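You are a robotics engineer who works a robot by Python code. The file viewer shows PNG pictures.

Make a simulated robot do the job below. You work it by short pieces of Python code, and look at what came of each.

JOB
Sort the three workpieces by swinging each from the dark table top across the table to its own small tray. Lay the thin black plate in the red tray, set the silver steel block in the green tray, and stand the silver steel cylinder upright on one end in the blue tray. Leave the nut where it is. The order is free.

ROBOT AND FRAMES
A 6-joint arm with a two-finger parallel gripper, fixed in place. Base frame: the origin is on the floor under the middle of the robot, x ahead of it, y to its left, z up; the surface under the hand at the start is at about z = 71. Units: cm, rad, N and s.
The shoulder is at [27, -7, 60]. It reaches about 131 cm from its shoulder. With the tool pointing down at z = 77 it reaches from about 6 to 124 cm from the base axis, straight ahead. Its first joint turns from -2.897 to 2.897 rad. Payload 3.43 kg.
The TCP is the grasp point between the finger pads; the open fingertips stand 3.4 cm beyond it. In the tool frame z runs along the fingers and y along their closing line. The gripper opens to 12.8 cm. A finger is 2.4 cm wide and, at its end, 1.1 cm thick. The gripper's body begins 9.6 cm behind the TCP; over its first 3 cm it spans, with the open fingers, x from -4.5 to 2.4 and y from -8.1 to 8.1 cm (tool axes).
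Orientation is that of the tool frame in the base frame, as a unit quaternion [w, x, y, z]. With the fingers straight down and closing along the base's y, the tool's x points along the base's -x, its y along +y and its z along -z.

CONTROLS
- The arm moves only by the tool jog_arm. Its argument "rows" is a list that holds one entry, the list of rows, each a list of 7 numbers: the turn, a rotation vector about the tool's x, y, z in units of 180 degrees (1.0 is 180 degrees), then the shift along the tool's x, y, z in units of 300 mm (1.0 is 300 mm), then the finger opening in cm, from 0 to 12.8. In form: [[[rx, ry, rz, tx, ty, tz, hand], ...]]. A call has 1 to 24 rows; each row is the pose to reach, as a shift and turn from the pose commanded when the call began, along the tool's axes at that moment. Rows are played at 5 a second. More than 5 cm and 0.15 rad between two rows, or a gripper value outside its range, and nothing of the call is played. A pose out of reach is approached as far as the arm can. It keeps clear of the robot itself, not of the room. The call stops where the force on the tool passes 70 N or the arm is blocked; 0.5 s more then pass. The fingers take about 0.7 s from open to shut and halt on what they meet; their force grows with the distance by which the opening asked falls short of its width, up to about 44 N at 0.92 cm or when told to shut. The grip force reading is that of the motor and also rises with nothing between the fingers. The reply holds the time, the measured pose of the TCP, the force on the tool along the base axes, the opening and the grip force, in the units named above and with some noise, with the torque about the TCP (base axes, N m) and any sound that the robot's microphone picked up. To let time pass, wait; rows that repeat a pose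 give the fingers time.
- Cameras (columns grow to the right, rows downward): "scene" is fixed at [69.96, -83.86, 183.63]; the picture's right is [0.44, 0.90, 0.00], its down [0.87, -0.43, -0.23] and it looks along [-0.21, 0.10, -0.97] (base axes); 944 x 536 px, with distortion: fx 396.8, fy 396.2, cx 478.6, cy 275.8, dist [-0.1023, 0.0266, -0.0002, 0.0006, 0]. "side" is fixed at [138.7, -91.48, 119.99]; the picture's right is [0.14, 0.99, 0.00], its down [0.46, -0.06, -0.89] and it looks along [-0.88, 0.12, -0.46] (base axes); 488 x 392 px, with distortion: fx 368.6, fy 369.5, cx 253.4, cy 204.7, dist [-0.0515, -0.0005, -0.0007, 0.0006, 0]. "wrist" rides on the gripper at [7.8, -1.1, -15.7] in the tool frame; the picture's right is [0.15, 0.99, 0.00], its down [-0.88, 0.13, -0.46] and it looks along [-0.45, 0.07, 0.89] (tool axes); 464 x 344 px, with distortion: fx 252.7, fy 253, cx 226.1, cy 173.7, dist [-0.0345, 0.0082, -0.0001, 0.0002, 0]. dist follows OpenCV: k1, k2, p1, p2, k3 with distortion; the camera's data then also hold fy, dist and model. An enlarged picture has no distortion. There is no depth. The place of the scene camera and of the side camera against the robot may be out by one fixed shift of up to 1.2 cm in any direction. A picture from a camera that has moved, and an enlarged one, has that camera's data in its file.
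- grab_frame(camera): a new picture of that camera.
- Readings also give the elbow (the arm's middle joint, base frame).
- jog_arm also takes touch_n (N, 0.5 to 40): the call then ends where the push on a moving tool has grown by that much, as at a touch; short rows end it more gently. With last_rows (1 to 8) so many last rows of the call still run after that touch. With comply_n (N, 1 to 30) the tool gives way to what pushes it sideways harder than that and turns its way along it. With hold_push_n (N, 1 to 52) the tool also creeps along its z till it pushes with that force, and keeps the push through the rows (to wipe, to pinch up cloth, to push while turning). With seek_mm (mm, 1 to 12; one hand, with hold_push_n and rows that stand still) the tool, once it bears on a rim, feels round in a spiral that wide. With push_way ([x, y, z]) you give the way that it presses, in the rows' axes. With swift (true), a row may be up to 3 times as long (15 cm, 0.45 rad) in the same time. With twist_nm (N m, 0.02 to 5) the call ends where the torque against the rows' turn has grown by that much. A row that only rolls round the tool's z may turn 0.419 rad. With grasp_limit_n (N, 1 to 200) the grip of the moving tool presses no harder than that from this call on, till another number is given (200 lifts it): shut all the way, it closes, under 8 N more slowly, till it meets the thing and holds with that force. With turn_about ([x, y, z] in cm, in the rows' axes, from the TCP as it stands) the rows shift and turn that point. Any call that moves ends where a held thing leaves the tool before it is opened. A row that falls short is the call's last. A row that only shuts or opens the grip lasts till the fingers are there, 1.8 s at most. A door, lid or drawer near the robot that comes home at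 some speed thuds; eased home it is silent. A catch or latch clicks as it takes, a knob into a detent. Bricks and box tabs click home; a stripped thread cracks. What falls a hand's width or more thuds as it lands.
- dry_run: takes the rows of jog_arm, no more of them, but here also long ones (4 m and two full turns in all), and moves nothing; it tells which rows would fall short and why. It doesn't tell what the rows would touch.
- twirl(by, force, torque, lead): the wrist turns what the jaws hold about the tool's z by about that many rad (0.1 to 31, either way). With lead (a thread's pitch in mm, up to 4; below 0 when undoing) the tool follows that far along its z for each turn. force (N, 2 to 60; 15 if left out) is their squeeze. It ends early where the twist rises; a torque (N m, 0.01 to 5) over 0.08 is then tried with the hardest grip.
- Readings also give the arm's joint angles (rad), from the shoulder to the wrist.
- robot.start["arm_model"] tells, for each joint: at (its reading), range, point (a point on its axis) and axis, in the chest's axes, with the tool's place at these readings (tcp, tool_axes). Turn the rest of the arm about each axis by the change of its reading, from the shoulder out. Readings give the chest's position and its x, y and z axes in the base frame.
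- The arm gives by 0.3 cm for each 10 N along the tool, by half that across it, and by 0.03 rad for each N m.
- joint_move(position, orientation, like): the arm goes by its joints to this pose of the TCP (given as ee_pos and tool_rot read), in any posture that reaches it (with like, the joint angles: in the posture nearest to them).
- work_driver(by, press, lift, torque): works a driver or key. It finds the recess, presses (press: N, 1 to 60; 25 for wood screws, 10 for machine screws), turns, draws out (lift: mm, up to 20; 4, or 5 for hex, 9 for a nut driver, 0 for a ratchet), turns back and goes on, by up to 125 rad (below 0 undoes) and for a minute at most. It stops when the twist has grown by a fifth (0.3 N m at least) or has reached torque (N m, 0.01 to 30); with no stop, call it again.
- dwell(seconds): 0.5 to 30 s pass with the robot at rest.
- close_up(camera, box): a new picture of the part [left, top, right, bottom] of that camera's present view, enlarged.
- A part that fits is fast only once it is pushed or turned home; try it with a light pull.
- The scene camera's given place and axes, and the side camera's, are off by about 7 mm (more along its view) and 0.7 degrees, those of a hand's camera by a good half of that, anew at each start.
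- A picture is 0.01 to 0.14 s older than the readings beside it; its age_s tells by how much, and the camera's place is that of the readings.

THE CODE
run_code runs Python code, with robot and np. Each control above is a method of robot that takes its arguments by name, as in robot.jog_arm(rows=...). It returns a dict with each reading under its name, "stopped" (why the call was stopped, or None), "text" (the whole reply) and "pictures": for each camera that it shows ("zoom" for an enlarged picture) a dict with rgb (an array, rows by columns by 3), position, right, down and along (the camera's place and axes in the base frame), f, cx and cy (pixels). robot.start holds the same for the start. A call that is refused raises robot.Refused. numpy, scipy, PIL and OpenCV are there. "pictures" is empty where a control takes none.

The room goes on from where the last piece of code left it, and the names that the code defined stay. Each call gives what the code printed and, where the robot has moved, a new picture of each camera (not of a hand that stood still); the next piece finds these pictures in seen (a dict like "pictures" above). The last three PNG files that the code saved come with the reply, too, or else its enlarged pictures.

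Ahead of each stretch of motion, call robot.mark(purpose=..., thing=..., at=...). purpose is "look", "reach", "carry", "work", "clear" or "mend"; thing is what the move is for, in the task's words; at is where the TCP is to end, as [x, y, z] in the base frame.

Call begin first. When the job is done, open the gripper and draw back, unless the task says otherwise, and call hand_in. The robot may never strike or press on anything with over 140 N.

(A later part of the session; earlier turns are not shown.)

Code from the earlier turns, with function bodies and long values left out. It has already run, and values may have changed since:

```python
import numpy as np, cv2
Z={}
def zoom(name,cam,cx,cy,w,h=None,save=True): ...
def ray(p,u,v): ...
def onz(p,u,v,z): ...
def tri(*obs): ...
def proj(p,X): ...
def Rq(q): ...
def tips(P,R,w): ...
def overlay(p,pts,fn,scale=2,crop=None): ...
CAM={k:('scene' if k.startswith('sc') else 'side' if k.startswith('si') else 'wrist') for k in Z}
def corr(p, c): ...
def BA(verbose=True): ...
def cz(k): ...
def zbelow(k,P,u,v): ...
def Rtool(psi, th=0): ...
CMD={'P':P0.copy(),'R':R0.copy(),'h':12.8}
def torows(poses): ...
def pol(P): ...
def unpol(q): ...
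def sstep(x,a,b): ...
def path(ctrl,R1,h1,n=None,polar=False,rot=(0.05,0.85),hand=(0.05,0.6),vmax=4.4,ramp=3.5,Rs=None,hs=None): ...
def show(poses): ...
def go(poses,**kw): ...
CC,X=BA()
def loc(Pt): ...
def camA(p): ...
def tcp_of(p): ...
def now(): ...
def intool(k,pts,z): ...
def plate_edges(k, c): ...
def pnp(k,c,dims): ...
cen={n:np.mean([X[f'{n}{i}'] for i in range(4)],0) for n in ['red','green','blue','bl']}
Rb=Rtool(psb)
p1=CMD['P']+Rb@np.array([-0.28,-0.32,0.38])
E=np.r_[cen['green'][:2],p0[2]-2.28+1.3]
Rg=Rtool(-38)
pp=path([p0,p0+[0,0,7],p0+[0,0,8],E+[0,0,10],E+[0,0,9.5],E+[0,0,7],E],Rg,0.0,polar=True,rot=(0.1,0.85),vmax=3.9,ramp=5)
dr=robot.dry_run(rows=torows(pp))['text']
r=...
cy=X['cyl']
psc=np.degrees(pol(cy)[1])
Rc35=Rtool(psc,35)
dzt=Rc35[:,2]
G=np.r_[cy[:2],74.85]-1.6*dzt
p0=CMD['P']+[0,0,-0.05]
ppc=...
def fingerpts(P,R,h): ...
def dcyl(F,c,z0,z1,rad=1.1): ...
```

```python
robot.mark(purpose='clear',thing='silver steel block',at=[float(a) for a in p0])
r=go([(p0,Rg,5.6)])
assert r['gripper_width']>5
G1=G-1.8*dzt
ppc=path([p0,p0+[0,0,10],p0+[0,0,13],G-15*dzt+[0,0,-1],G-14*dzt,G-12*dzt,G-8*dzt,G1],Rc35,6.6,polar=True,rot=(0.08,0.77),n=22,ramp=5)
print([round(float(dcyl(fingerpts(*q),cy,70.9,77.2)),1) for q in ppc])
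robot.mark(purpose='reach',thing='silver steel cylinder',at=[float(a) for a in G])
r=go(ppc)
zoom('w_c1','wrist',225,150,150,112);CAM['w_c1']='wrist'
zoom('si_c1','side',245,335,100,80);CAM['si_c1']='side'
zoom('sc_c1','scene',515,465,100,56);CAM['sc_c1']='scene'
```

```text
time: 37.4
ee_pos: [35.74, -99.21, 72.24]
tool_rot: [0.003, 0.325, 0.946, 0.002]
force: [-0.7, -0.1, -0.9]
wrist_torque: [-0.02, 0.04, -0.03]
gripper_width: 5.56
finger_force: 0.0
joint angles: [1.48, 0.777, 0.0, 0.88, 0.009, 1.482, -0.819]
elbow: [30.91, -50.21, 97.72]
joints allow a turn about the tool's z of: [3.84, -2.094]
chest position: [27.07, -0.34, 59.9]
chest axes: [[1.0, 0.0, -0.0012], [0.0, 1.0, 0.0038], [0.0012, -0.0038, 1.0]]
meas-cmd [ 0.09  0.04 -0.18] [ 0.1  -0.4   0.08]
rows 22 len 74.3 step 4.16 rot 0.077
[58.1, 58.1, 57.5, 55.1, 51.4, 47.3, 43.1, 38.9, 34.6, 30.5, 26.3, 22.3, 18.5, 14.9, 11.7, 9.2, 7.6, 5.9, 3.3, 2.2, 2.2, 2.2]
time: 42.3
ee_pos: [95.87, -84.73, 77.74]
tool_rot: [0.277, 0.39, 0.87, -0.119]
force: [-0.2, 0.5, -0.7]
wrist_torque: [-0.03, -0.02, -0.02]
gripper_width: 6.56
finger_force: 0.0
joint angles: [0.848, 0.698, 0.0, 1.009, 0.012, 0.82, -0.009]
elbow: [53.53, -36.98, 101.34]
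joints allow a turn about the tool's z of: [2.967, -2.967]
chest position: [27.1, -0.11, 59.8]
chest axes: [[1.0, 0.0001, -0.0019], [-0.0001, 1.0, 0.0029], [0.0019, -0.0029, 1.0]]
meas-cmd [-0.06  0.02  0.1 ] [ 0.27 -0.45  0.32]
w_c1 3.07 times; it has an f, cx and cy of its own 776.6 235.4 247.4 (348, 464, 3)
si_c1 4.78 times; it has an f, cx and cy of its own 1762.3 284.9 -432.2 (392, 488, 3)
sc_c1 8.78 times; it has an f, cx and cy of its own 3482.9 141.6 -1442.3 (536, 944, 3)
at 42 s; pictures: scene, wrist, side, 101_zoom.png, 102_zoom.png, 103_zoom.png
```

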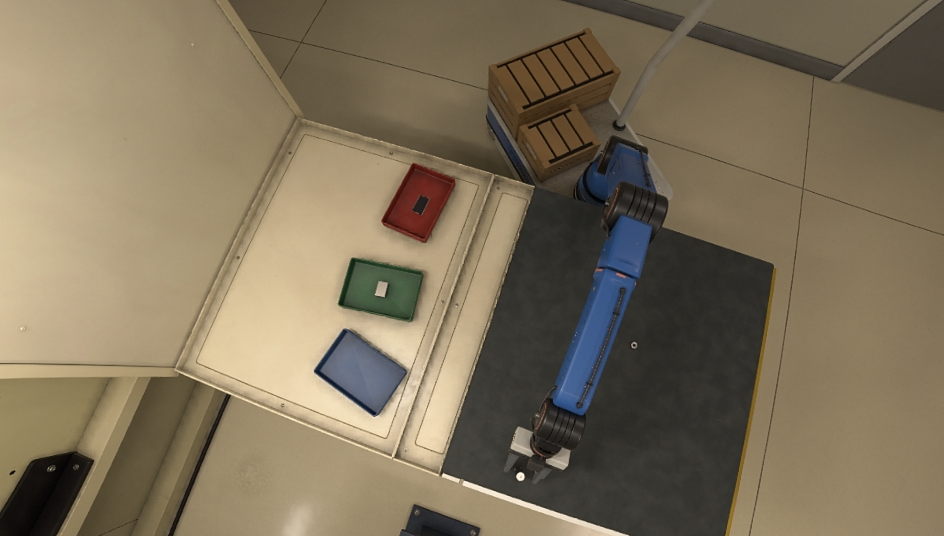

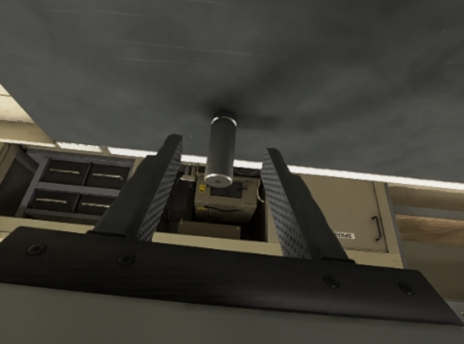

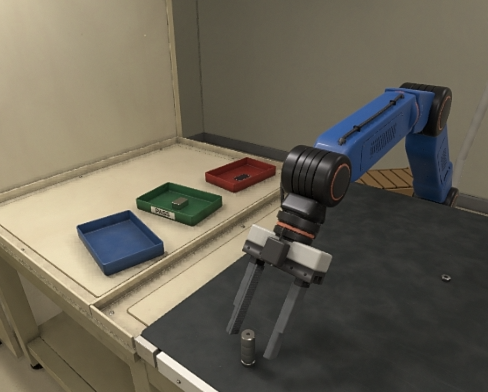

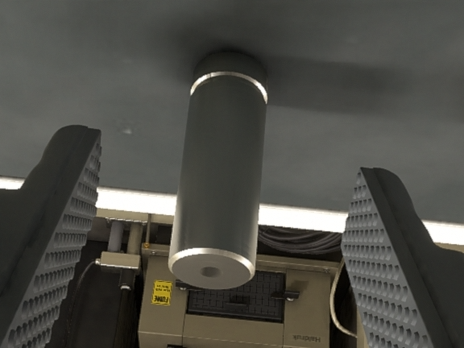

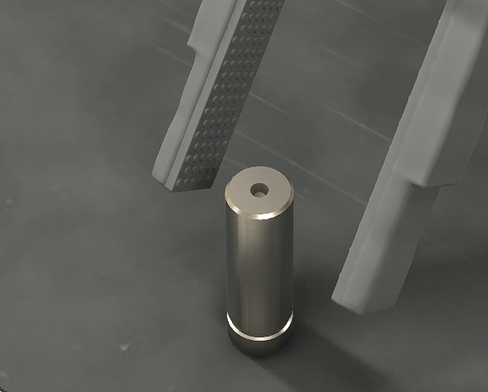

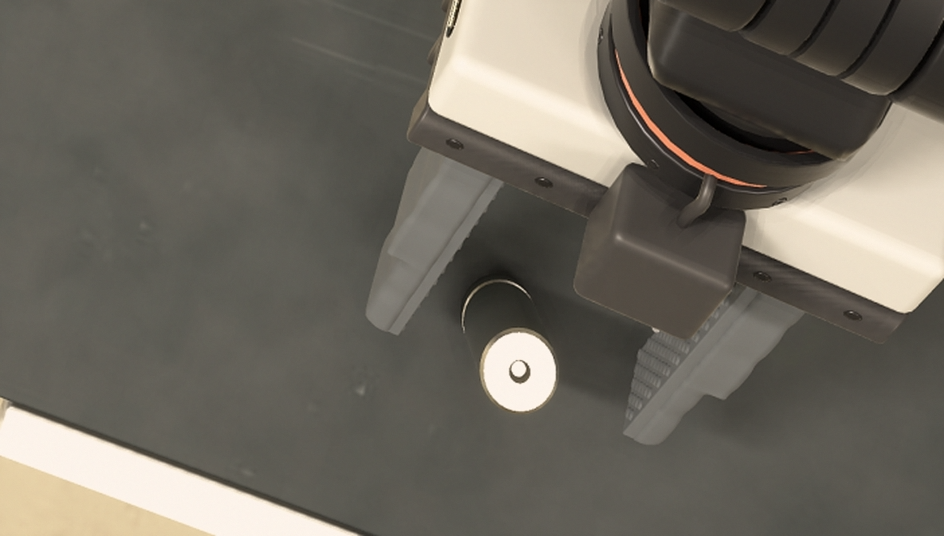

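```python
Pt,Rt=tcp_of(Z['w_c1']);print(Pt)
top,e=tri((cz('w_c1'),210.5,271.5),(cz('sc_c1'),519.3,371),(cz('si_c1'),259,190.5));print(top,e,cy)
top2,e=tri((cz('w_c1'),210.5,271.5),(cz('sc_c1'),519.3,371));print(top2,e)
for z in (top[2],74.85,70.97): print(z,Rt.T@(np.r_[top[:2],z]-Pt),proj(cz('w_c1'),np.r_[top[:2],z]))
o,d=ray(cz('w_c1'),210.5,271.5);print('wrist ray only',Rt.T@(o+d*((top-o)@d)-Pt))
Tt=tips(Pt,Rt,6.56)
for k in ['w_c1','si_c1','sc_c1']: print(k,{a:proj(cz(k),v).round(1).tolist() for a,v in Tt.items() if a[1][:2]=='in'})
print(cen['blue'],pol(cen['blue']),np.degrees(pol(cen['blue'])[1]))
```

```text
[ 95.99 -84.72  77.77]
[ 97.23 -86.26  77.28] [0.09732680550926061, 0.05420287878554137, 0.08748377740252242] [ 97.22 -86.21  77.17]
[ 97.14 -86.24  77.4 ] [0.02126156209621002, 0.021261562096210163]
77.27704917207318 [-1.33 -0.11  1.53] [213.4  268.88]
74.85 [ 0.06 -0.13  3.52] [221.39 187.1 ]
70.97 [ 2.28 -0.16  6.7 ] [232.44  73.91]
wrist ray only [-1.4  -0.17  1.5 ]
w_c1 {(-1, 'in+'): [104.8, 130.0], (-1, 'in-'): [97.7, 215.4], (1, 'in+'): [357.8, 166.8], (1, 'in-'): [338.1, 248.3]}
si_c1 {(-1, 'in+'): [207.5, 189.3], (-1, 'in-'): [166.2, 193.6], (1, 'in+'): [359.7, 290.5], (1, 'in-'): [321.0, 298.8]}
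sc_c1 {(-1, 'in+'): [417.7, 264.4], (-1, 'in-'): [395.9, 346.1], (1, 'in+'): [632.9, 359.0], (1, 'in-'): [614.9, 443.0]}
[  54.85 -113.98   71.45] [110.48  -1.32  71.45] -75.42387205197618
at 42 s; pictures: none, as the robot has not moved
```

```python
p0=CMD['P'].copy();dv=Rc35@np.array([0.06,-0.12,1.9])
r=go([(p0+dv*f,Rc35,h) for f,h in [(0.25,5.6),(0.65,4.6),(0.92,4.0),(1,4.0)]])
zoom('w_c2','wrist',225,160,150,112);CAM['w_c2']='wrist'
zoom('sc_c2','scene',515,465,100,56);CAM['sc_c2']='scene'
```

```text
time: 44.6
ee_pos: [96.67, -85.55, 76.29]
tool_rot: [0.276, 0.39, 0.87, -0.121]
force: [0.1, 0.5, 0.3]
wrist_torque: [0.02, -0.05, 0.0]
gripper_width: 3.96
finger_force: 0.1
joint angles: [0.846, 0.724, 0.0, 0.99, 0.009, 0.813, -0.007]
elbow: [54.32, -37.62, 99.98]
joints allow a turn about the tool's z of: [2.967, -2.967]
chest position: [27.1, -0.12, 59.8]
chest axes: [[1.0, 0.0, -0.0019], [0.0, 1.0, 0.003], [0.0019, -0.003, 1.0]]
meas-cmd [0.14 0.06 0.25] [ 0.12 -0.26  0.24]
w_c2 3.08 times; it has an f, cx and cy of its own 777.4 235.4 216.4 (348, 464, 3)
sc_c2 8.78 times; it has an f, cx and cy of its own 3482.9 141.6 -1442.3 (536, 944, 3)
at 45 s; pictures: scene, wrist, side, 106_zoom.png, 107_zoom.png
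```

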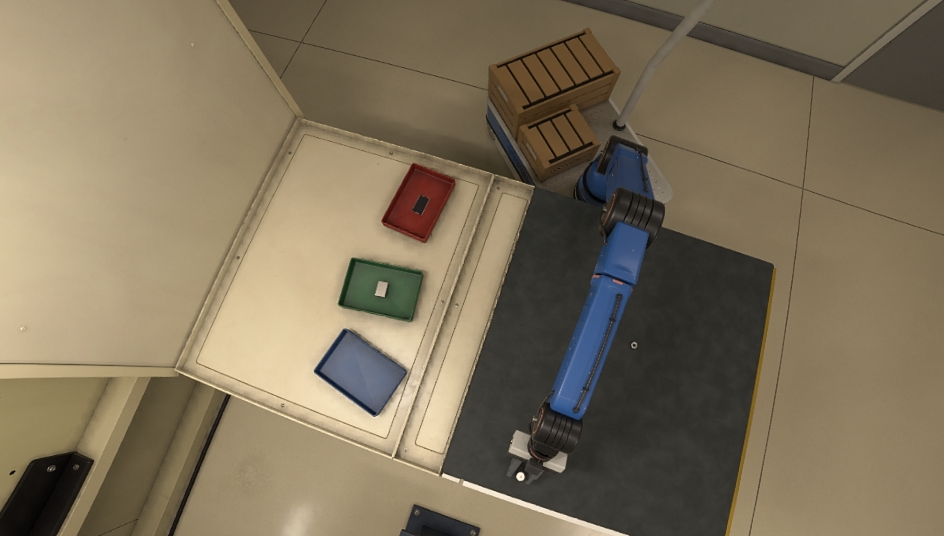

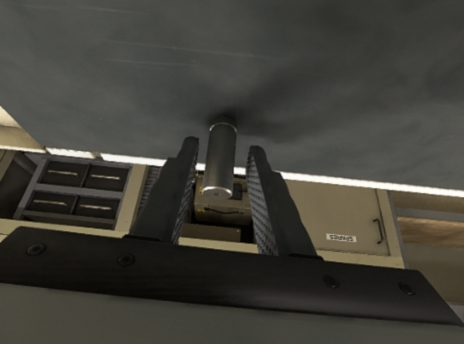

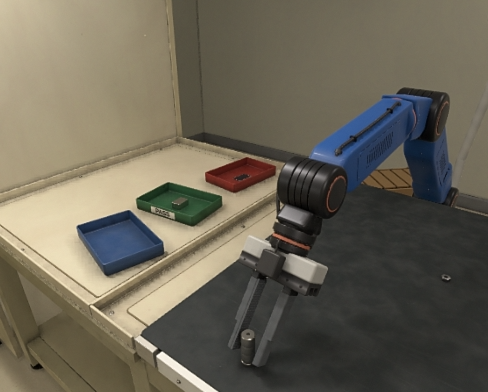

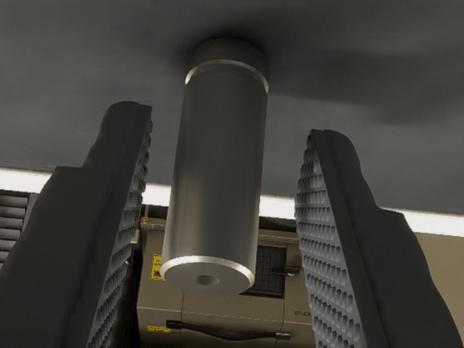

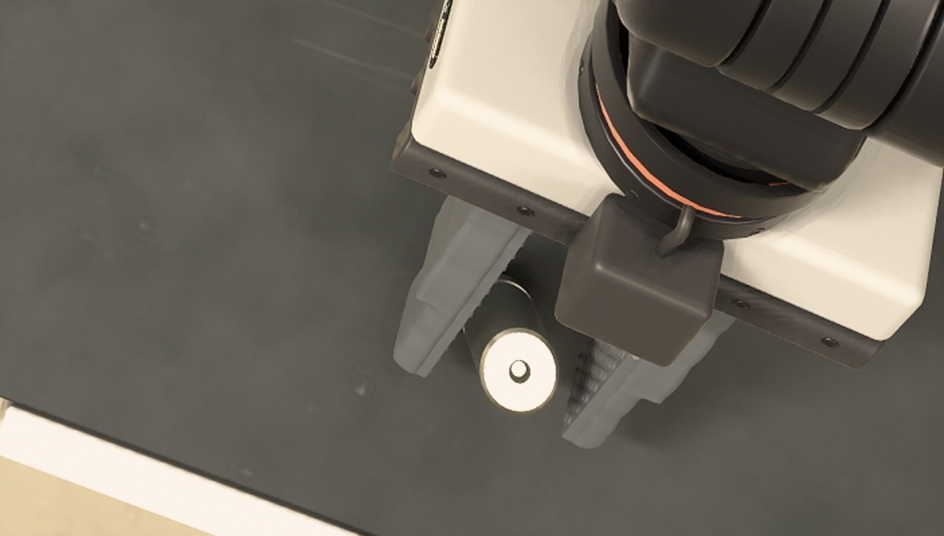

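```python
p1=CMD['P']+Rc35@np.array([0,-0.1,0])
r=go([(p1,Rc35,0.0)],grasp_limit_n=28)
zoom('w_c3','wrist',225,160,150,112);CAM['w_c3']='wrist'
zoom('si_c3','side',245,340,70,56);CAM['si_c3']='side'
```

```text
time: 45.8
ee_pos: [96.52, -85.63, 76.28]
tool_rot: [0.277, 0.391, 0.869, -0.121]
force: [1.0, -1.5, 0.7]
wrist_torque: [-0.1, -0.08, 0.0]
gripper_width: 2.14
finger_force: 25.3
joint angles: [0.848, 0.724, 0.0, 0.993, 0.012, 0.806, -0.01]
elbow: [54.27, -37.88, 99.95]
joints allow a turn about the tool's z of: [2.967, -2.967]
chest position: [27.1, -0.12, 59.8]
chest axes: [[1.0, -0.0001, -0.0018], [0.0001, 1.0, 0.003], [0.0018, -0.003, 1.0]]
meas-cmd [0.06 0.05 0.24] [ 0.09 -0.4   0.11]
w_c3 3.08 times; it has an f, cx and cy of its own 777.4 235.4 216.4 (348, 464, 3)
si_c3 6.83 times; it has an f, cx and cy of its own 2519.1 302.5 -735.4 (392, 488, 3)
at 46 s; pictures: scene, wrist, side, 110_zoom.png, 111_zoom.png
```

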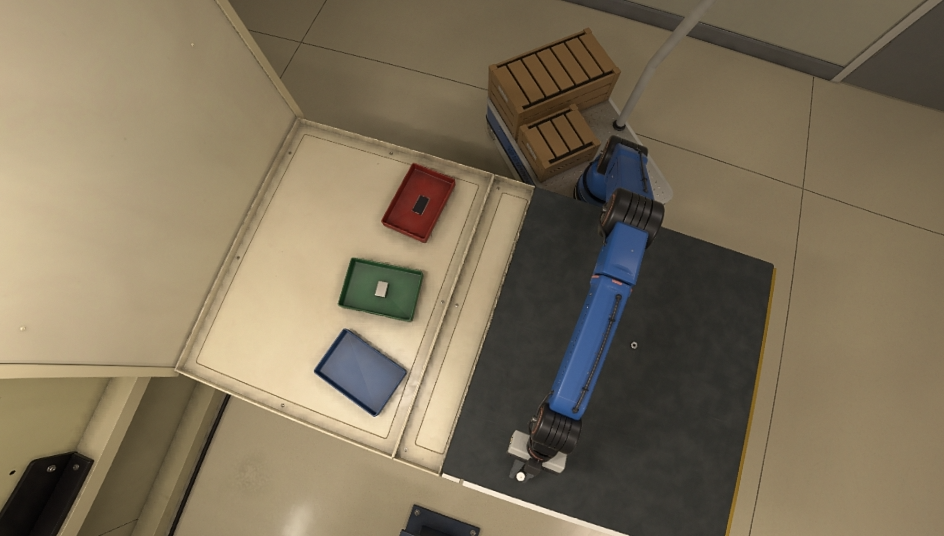

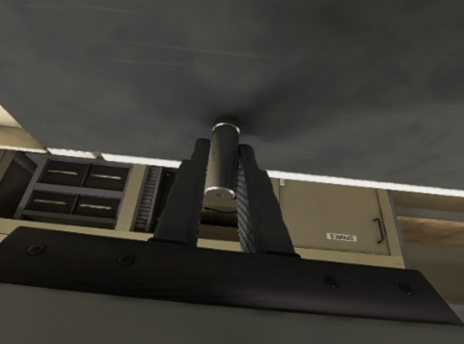

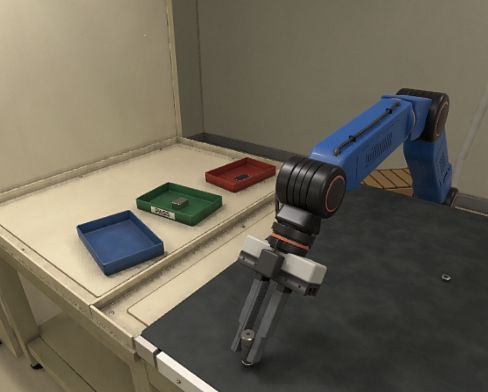

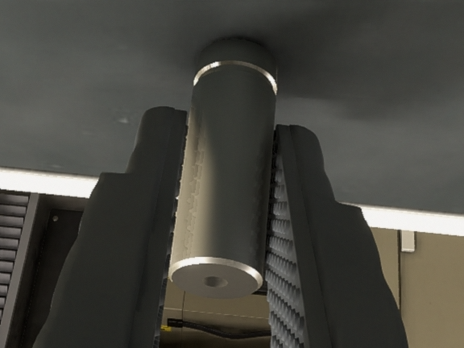

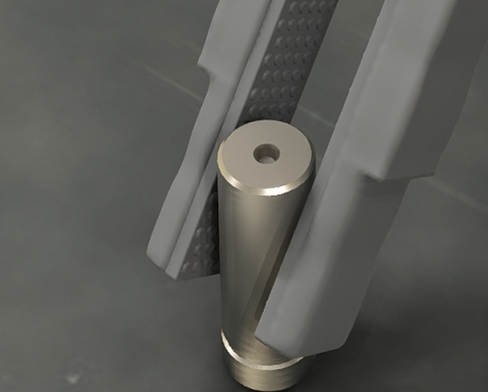

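```python
p0=CMD['P'].copy()
qb=pol(cen['blue']);psB=np.degrees(qb[1]);RB=Rtool(psB,35)
E=unpol([qb[0]-0.92-0.4,qb[1],p0[2]-2.34+1.2])
pp=path([p0,p0+[0,0,6],p0+[0,0,7],E+[0,0,8],E+[0,0,8.5],E+[0,0,6.5],E],RB,0.0,polar=True,rot=(0.0,1.0),vmax=3.6,ramp=5)
# keep the hand's heading radial all along, so that only the first joint swings
pp=[(P,Rtool(psc+(psB-psc)*np.clip((pol(P)[1]-pol(p0)[1])/(qb[1]-pol(p0)[1]),0,1),35),h) for P,R,h in pp];show(pp)
dr=robot.dry_run(rows=torows(pp))['text'];print(dr)
assert 'every row' in dr
robot.mark(purpose='carry',thing='silver steel cylinder',at=[float(E[0]),float(E[1]),73.9])
r=go(pp)
zoom('w_c4','wrist',225,160,150,112);CAM['w_c4']='wrist'
zoom('si_c4','side',120,228,70,56);CAM['si_c4']='side'
```

```text
rows 21 len 58.4 step 3.47 rot 0.042
[ 96.46 -85.68  76.37] psi -48.4 lean 35.0 0.0
[ 96.39 -85.75  77.61] psi -48.5 lean 35.0 0.0
[ 95.57 -86.6   79.4 ] psi -49.1 lean 35.0 0.0
[ 93.65 -88.51  80.58] psi -50.6 lean 35.0 0.0
[ 91.24 -90.79  81.27] psi -52.4 lean 35.0 0.0
[ 88.66 -93.07  81.71] psi -54.3 lean 35.0 0.0
[ 86.   -95.27  82.01] psi -56.2 lean 35.0 0.0
[ 83.27 -97.39  82.23] psi -58.0 lean 35.0 0.0
[ 80.46 -99.41  82.39] psi -59.9 lean 35.0 0.0
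[  77.59 -101.35   82.5 ] psi -61.7 lean 35.0 0.0
[  74.66 -103.19   82.57] psi -63.6 lean 35.0 0.0
[  71.66 -104.94   82.6 ] psi -65.5 lean 35.0 0.0
[  68.62 -106.59   82.58] psi -67.3 lean 35.0 0.0
[  65.52 -108.14   82.5 ] psi -69.1 lean 35.0 0.0
[  62.38 -109.59   82.32] psi -71.0 lean 35.0 0.0
[  59.2  -110.93   81.94] psi -72.8 lean 35.0 0.0
[  56.18 -112.1    81.01] psi -74.5 lean 35.0 0.0
[  54.64 -112.65   78.67] psi -75.4 lean 35.0 0.0
[  54.52 -112.7    76.48] psi -75.4 lean 35.0 0.0
[  54.52 -112.7    75.23] psi -75.4 lean 35.0 0.0
[  54.52 -112.7    74.9 ] psi -75.4 lean 35.0 0.0
every row is in reach
time: 50.4
ee_pos: [54.52, -112.6, 74.96]
tool_rot: [0.24, 0.583, 0.754, -0.183]
force: [0.5, 0.2, -2.0]
wrist_torque: [0.02, 0.01, -0.01]
gripper_width: 2.13
finger_force: 24.4
joint angles: [1.316, 0.829, 0.0, 0.82, 0.002, 0.876, 0.0]
elbow: [38.32, -50.66, 95.48]
joints allow a turn about the tool's z of: [2.967, -2.967]
chest position: [27.21, -0.22, 59.85]
chest axes: [[1.0, -0.0001, -0.0015], [0.0001, 1.0, 0.004], [0.0015, -0.004, 1.0]]
meas-cmd [-0.    0.1   0.06] [-0.08 -0.25  0.07]
w_c4 3.08 times; it has an f, cx and cy of its own 777.4 235.4 216.4 (348, 464, 3)
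si_c4 6.80 times; it has an f, cx and cy of its own 2504.7 1159.3 35.4 (392, 488, 3)
at 50 s; pictures: scene, wrist, side, 115_zoom.png, 116_zoom.png
```

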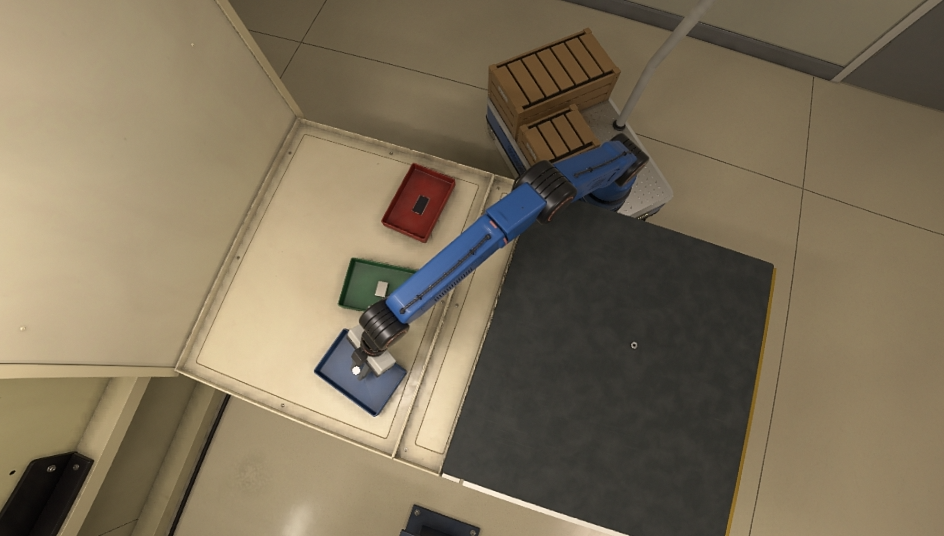

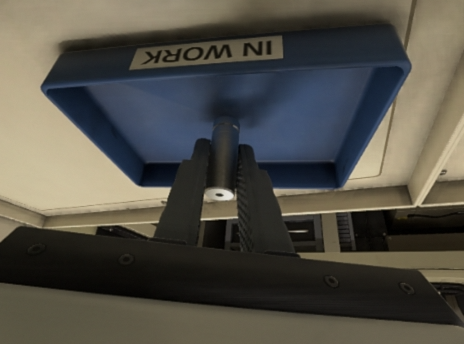

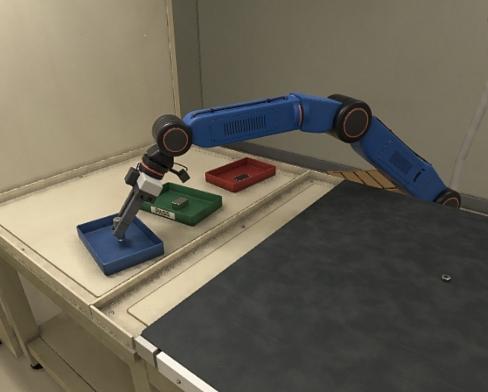

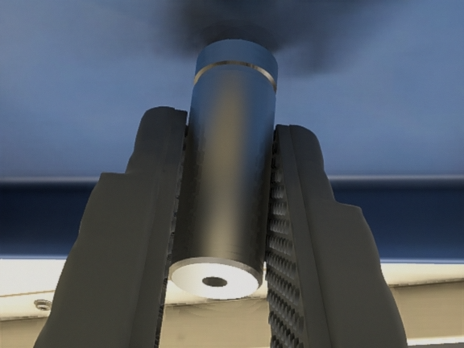

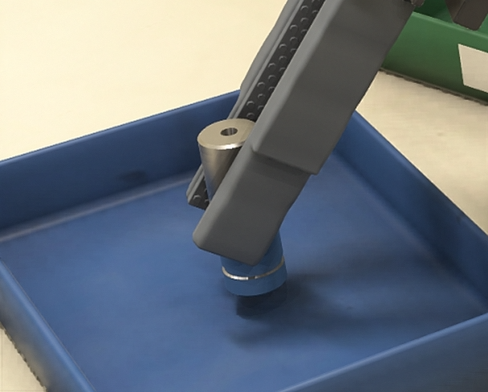

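```python
p0=CMD['P'].copy()
dz=[0.3,0.55,0.75,0.9,1.0,1.1,1.2,1.3,1.4,1.5,1.6,1.7,1.8,1.9]
r=go([(p0-[0,0,d],RB,0.0) for d in dz],touch_n=3)
zoom('w_c5','wrist',225,160,150,112);CAM['w_c5']='wrist'
zoom('si_c5','side',120,232,60,48);CAM['si_c5']='side'
Pt,Rt=tcp_of(Z['w_c5']);c0=Pt+Rt@np.array([-1.4,0,-0.35]);print(c0,proj(cz('si_c5'),c0),proj(cz('si_c5'),c0-[0,0,6.25]))
```

```text
time: 52.4
ee_pos: [54.53, -112.79, 73.98]
tool_rot: [0.238, 0.583, 0.755, -0.183]
force: [0.3, 0.7, -1.4]
wrist_torque: [0.04, 0.02, -0.01]
gripper_width: 2.13
finger_force: 24.2
joint angles: [1.316, 0.838, 0.0, 0.824, 0.002, 0.866, 0.0]
elbow: [38.44, -50.84, 94.96]
joints allow a turn about the tool's z of: [2.967, -2.967]
chest position: [27.21, -0.21, 59.85]
chest axes: [[1.0, 0.0, -0.0014], [0.0, 1.0, 0.0039], [0.0014, -0.0039, 1.0]]
stopped in row 7: the force on the tool changed by as much as was asked; the commanded pose now lies on the row's line, as far along as the tool got
meas-cmd [0. 0. 0.] [0. 0. 0.]
w_c5 3.08 times; it has an f, cx and cy of its own 777.4 235.4 216.4 (348, 464, 3)
si_c5 7.93 times; it has an f, cx and cy of its own 2923.3 1312.0 -23.1 (392, 488, 3)
[  54.77 -113.65   75.04] [222.24 112.04] [254.29 281.28]
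at 52 s; pictures: scene, wrist, side, 119_zoom.png, 120_zoom.png
```

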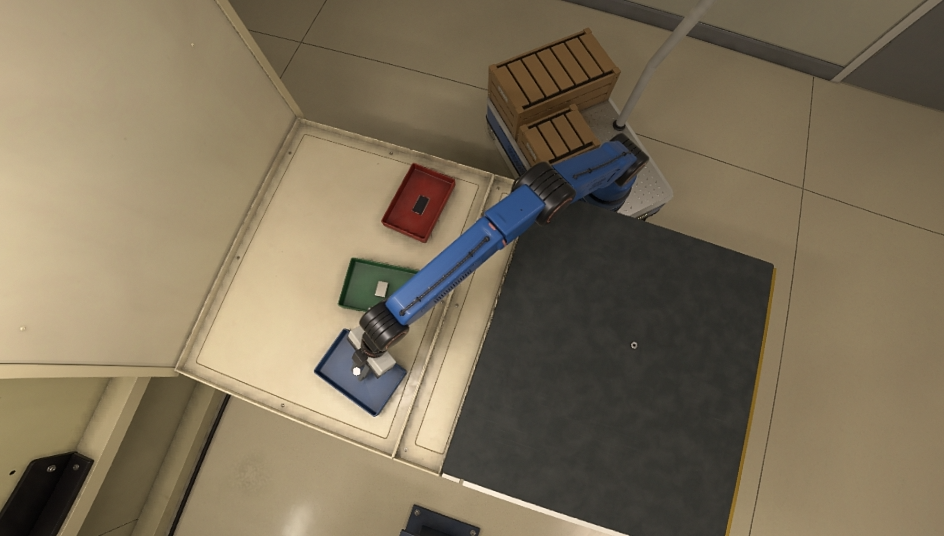

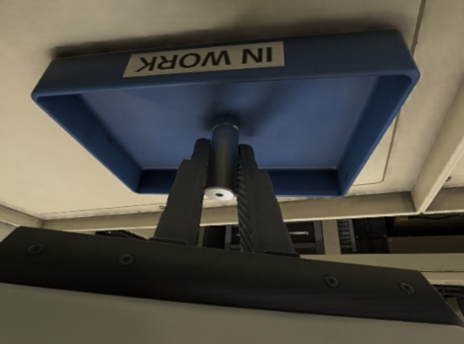

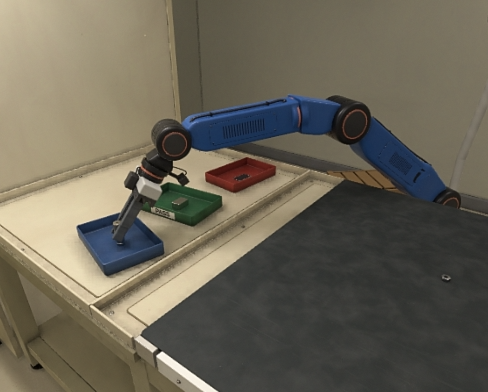

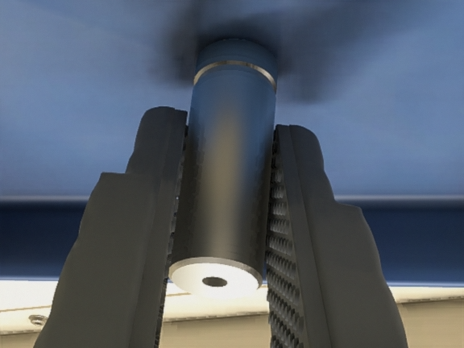

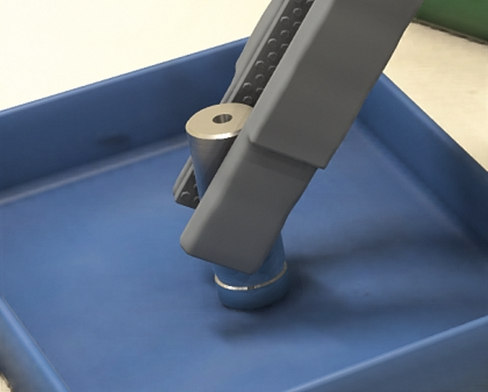

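```python
CMD['R']=RB
p0=CMD['P']+[0,0,-0.06]
dB=RB[:,2]
F=p0-12*dB+[0,0,6]
robot.mark(purpose='clear',thing='silver steel cylinder',at=[float(a) for a in F])
r=go([(p0,RB,2.7),(p0,RB,4.2),(p0,RB,6.4)])
assert r['gripper_width']>5.8
zoom('si_c6','side',120,232,60,48);CAM['si_c6']='side'
pp=path([p0,p0-6*dB,p0-10*dB+[0,0,1],F],RB,8.0,vmax=3.4,ramp=4);show(pp)
print(robot.dry_run(rows=torows(pp))['text'])
r=go(pp)
zoom('si_c7','side',120,235,70,56);CAM['si_c7']='side'
```

```text
time: 53.7
ee_pos: [54.7, -112.84, 73.95]
tool_rot: [0.24, 0.584, 0.754, -0.182]
force: [-0.5, -0.7, 0.6]
mean force: [0.06, 0.12, -0.3]
wrist_torque: [-0.06, 0.02, -0.01]
gripper_width: 6.38
finger_force: 0.1
joint angles: [1.316, 0.838, 0.0, 0.822, 0.007, 0.864, 0.0]
elbow: [38.63, -50.91, 94.71]
joints allow a turn about the tool's z of: [2.967, -2.967]
chest position: [27.2, -0.21, 59.85]
chest axes: [[1.0, 0.0, -0.0014], [0.0, 1.0, 0.0039], [0.0014, -0.0039, 1.0]]
meas-cmd [ 0.17 -0.05  0.03] [ 0.03 -0.34  0.01]
si_c6 7.93 times; it has an f, cx and cy of its own 2923.3 1312.0 -23.1 (392, 488, 3)
rows 9 len 17.4 step 3.07 rot 0.0
[  54.47 -112.57   74.24] psi -75.4 lean 35.0 6.4
[  54.27 -111.8    75.42] psi -75.4 lean 35.0 6.44
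[  53.95 -110.55   77.44] psi -75.4 lean 35.0 6.85
[  53.59 -109.16   80.03] psi -75.4 lean 35.0 7.57
[  53.27 -107.95   82.84] psi -75.4 lean 35.0 8.0
[  53.03 -107.03   85.65] psi -75.4 lean 35.0 8.0
[  52.89 -106.46   87.97] psi -75.4 lean 35.0 8.0
[  52.81 -106.19   89.37] psi -75.4 lean 35.0 8.0
[  52.8  -106.13   89.75] psi -75.4 lean 35.0 8.0
every row is in reach
time: 56.0
ee_pos: [52.73, -106.21, 89.77]
tool_rot: [0.24, 0.583, 0.754, -0.183]
force: [-0.7, 0.3, 0.0]
wrist_torque: [0.03, 0.0, 0.02]
gripper_width: 8.0
finger_force: 0.1
joint angles: [1.318, 0.679, 0.0, 0.794, 0.005, 1.051, 0.0]
elbow: [36.65, -45.32, 101.59]
joints allow a turn about the tool's z of: [2.967, -2.967]
chest position: [27.2, -0.19, 59.85]
chest axes: [[1.0, 0.0001, -0.0014], [-0.0001, 1.0, 0.0036], [0.0014, -0.0036, 1.0]]
meas-cmd [-0.07 -0.08  0.02] [-0.08 -0.25  0.07]
si_c7 6.79 times; it has an f, cx and cy of its own 2501.6 1158.4 -12.1 (392, 488, 3)
at 56 s; pictures: scene, wrist, side, 123_zoom.png, 126_zoom.png
```

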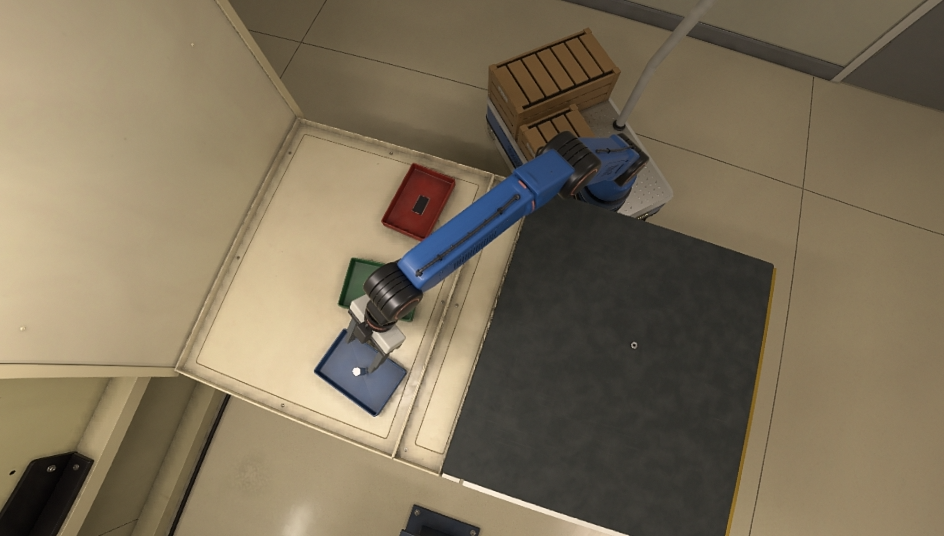

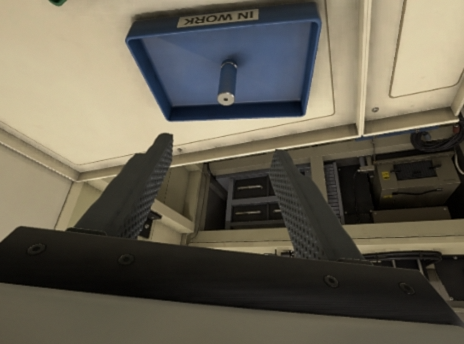

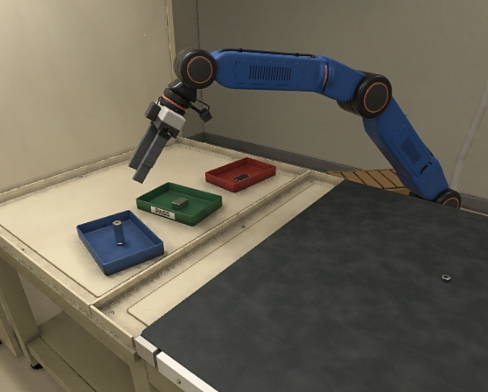

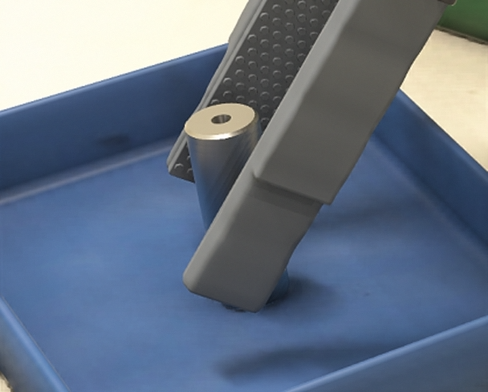

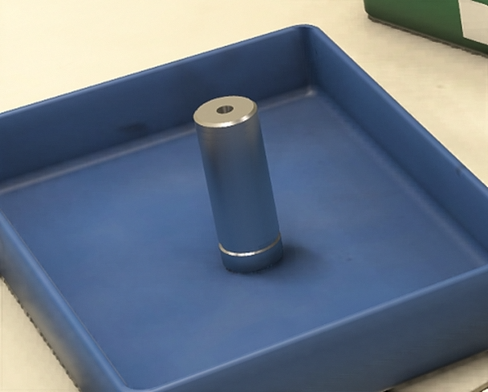

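```python
zoom('si_fin','side',180,215,220,176)
zoom('sc_fin_red','scene',420,203,150,86)
zoom('sc_nut2','scene',634,345,100,56)
```

```text
si_fin 2.18 times; it has an f, cx and cy of its own 804.7 407.7 172.5 (392, 488, 3)
sc_fin_red 6.05 times; it has an f, cx and cy of its own 2400.1 834.4 716.1 (536, 944, 3)
sc_nut2 8.91 times; it has an f, cx and cy of its own 3536.3 -946.6 -365.7 (536, 944, 3)
at 56 s; pictures: 128_zoom.png, 129_zoom.png, 130_zoom.png
```

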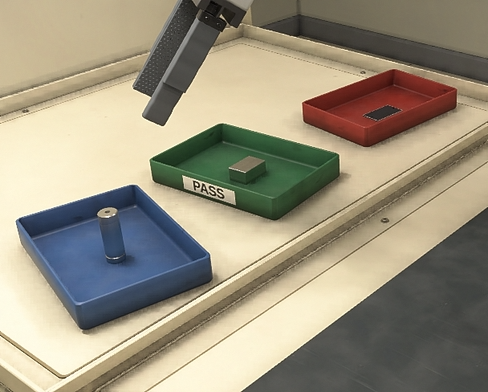

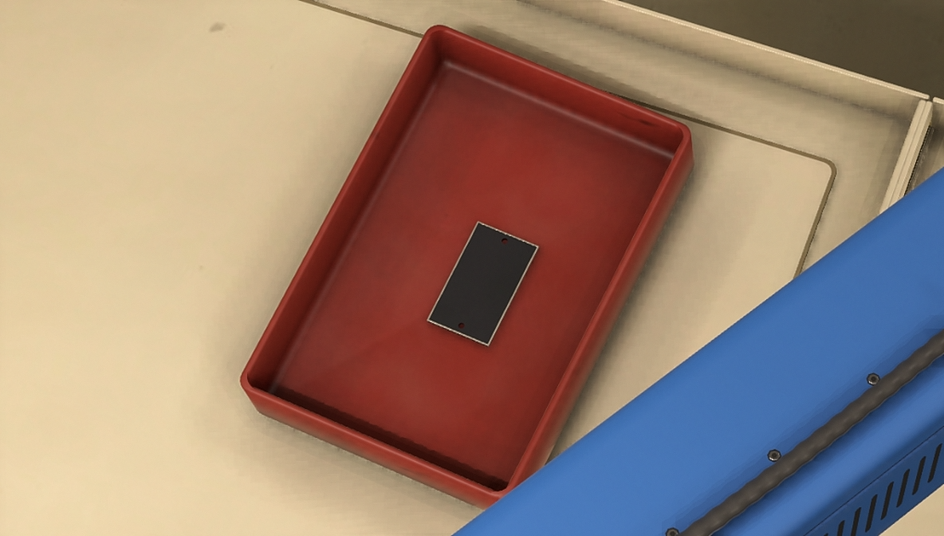

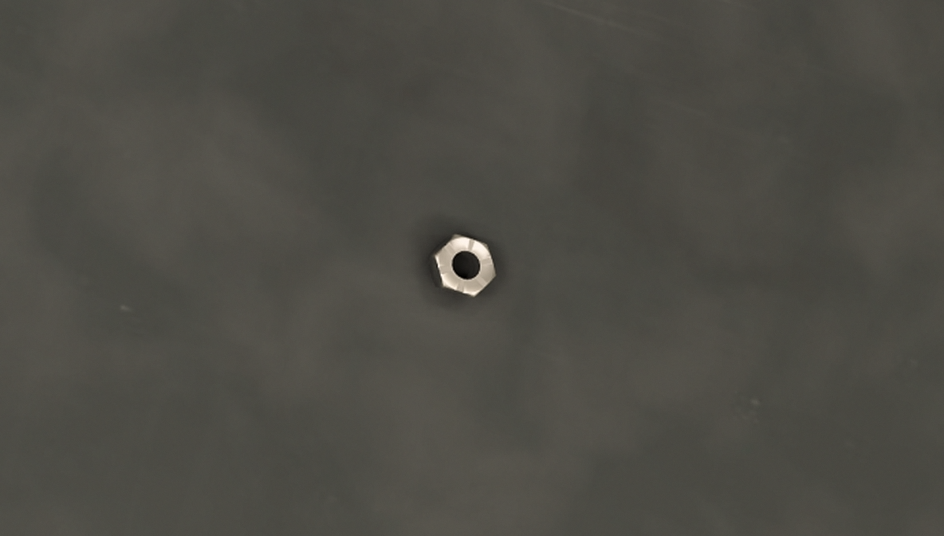

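Request:
hand_in()

```text
Handed in.
```

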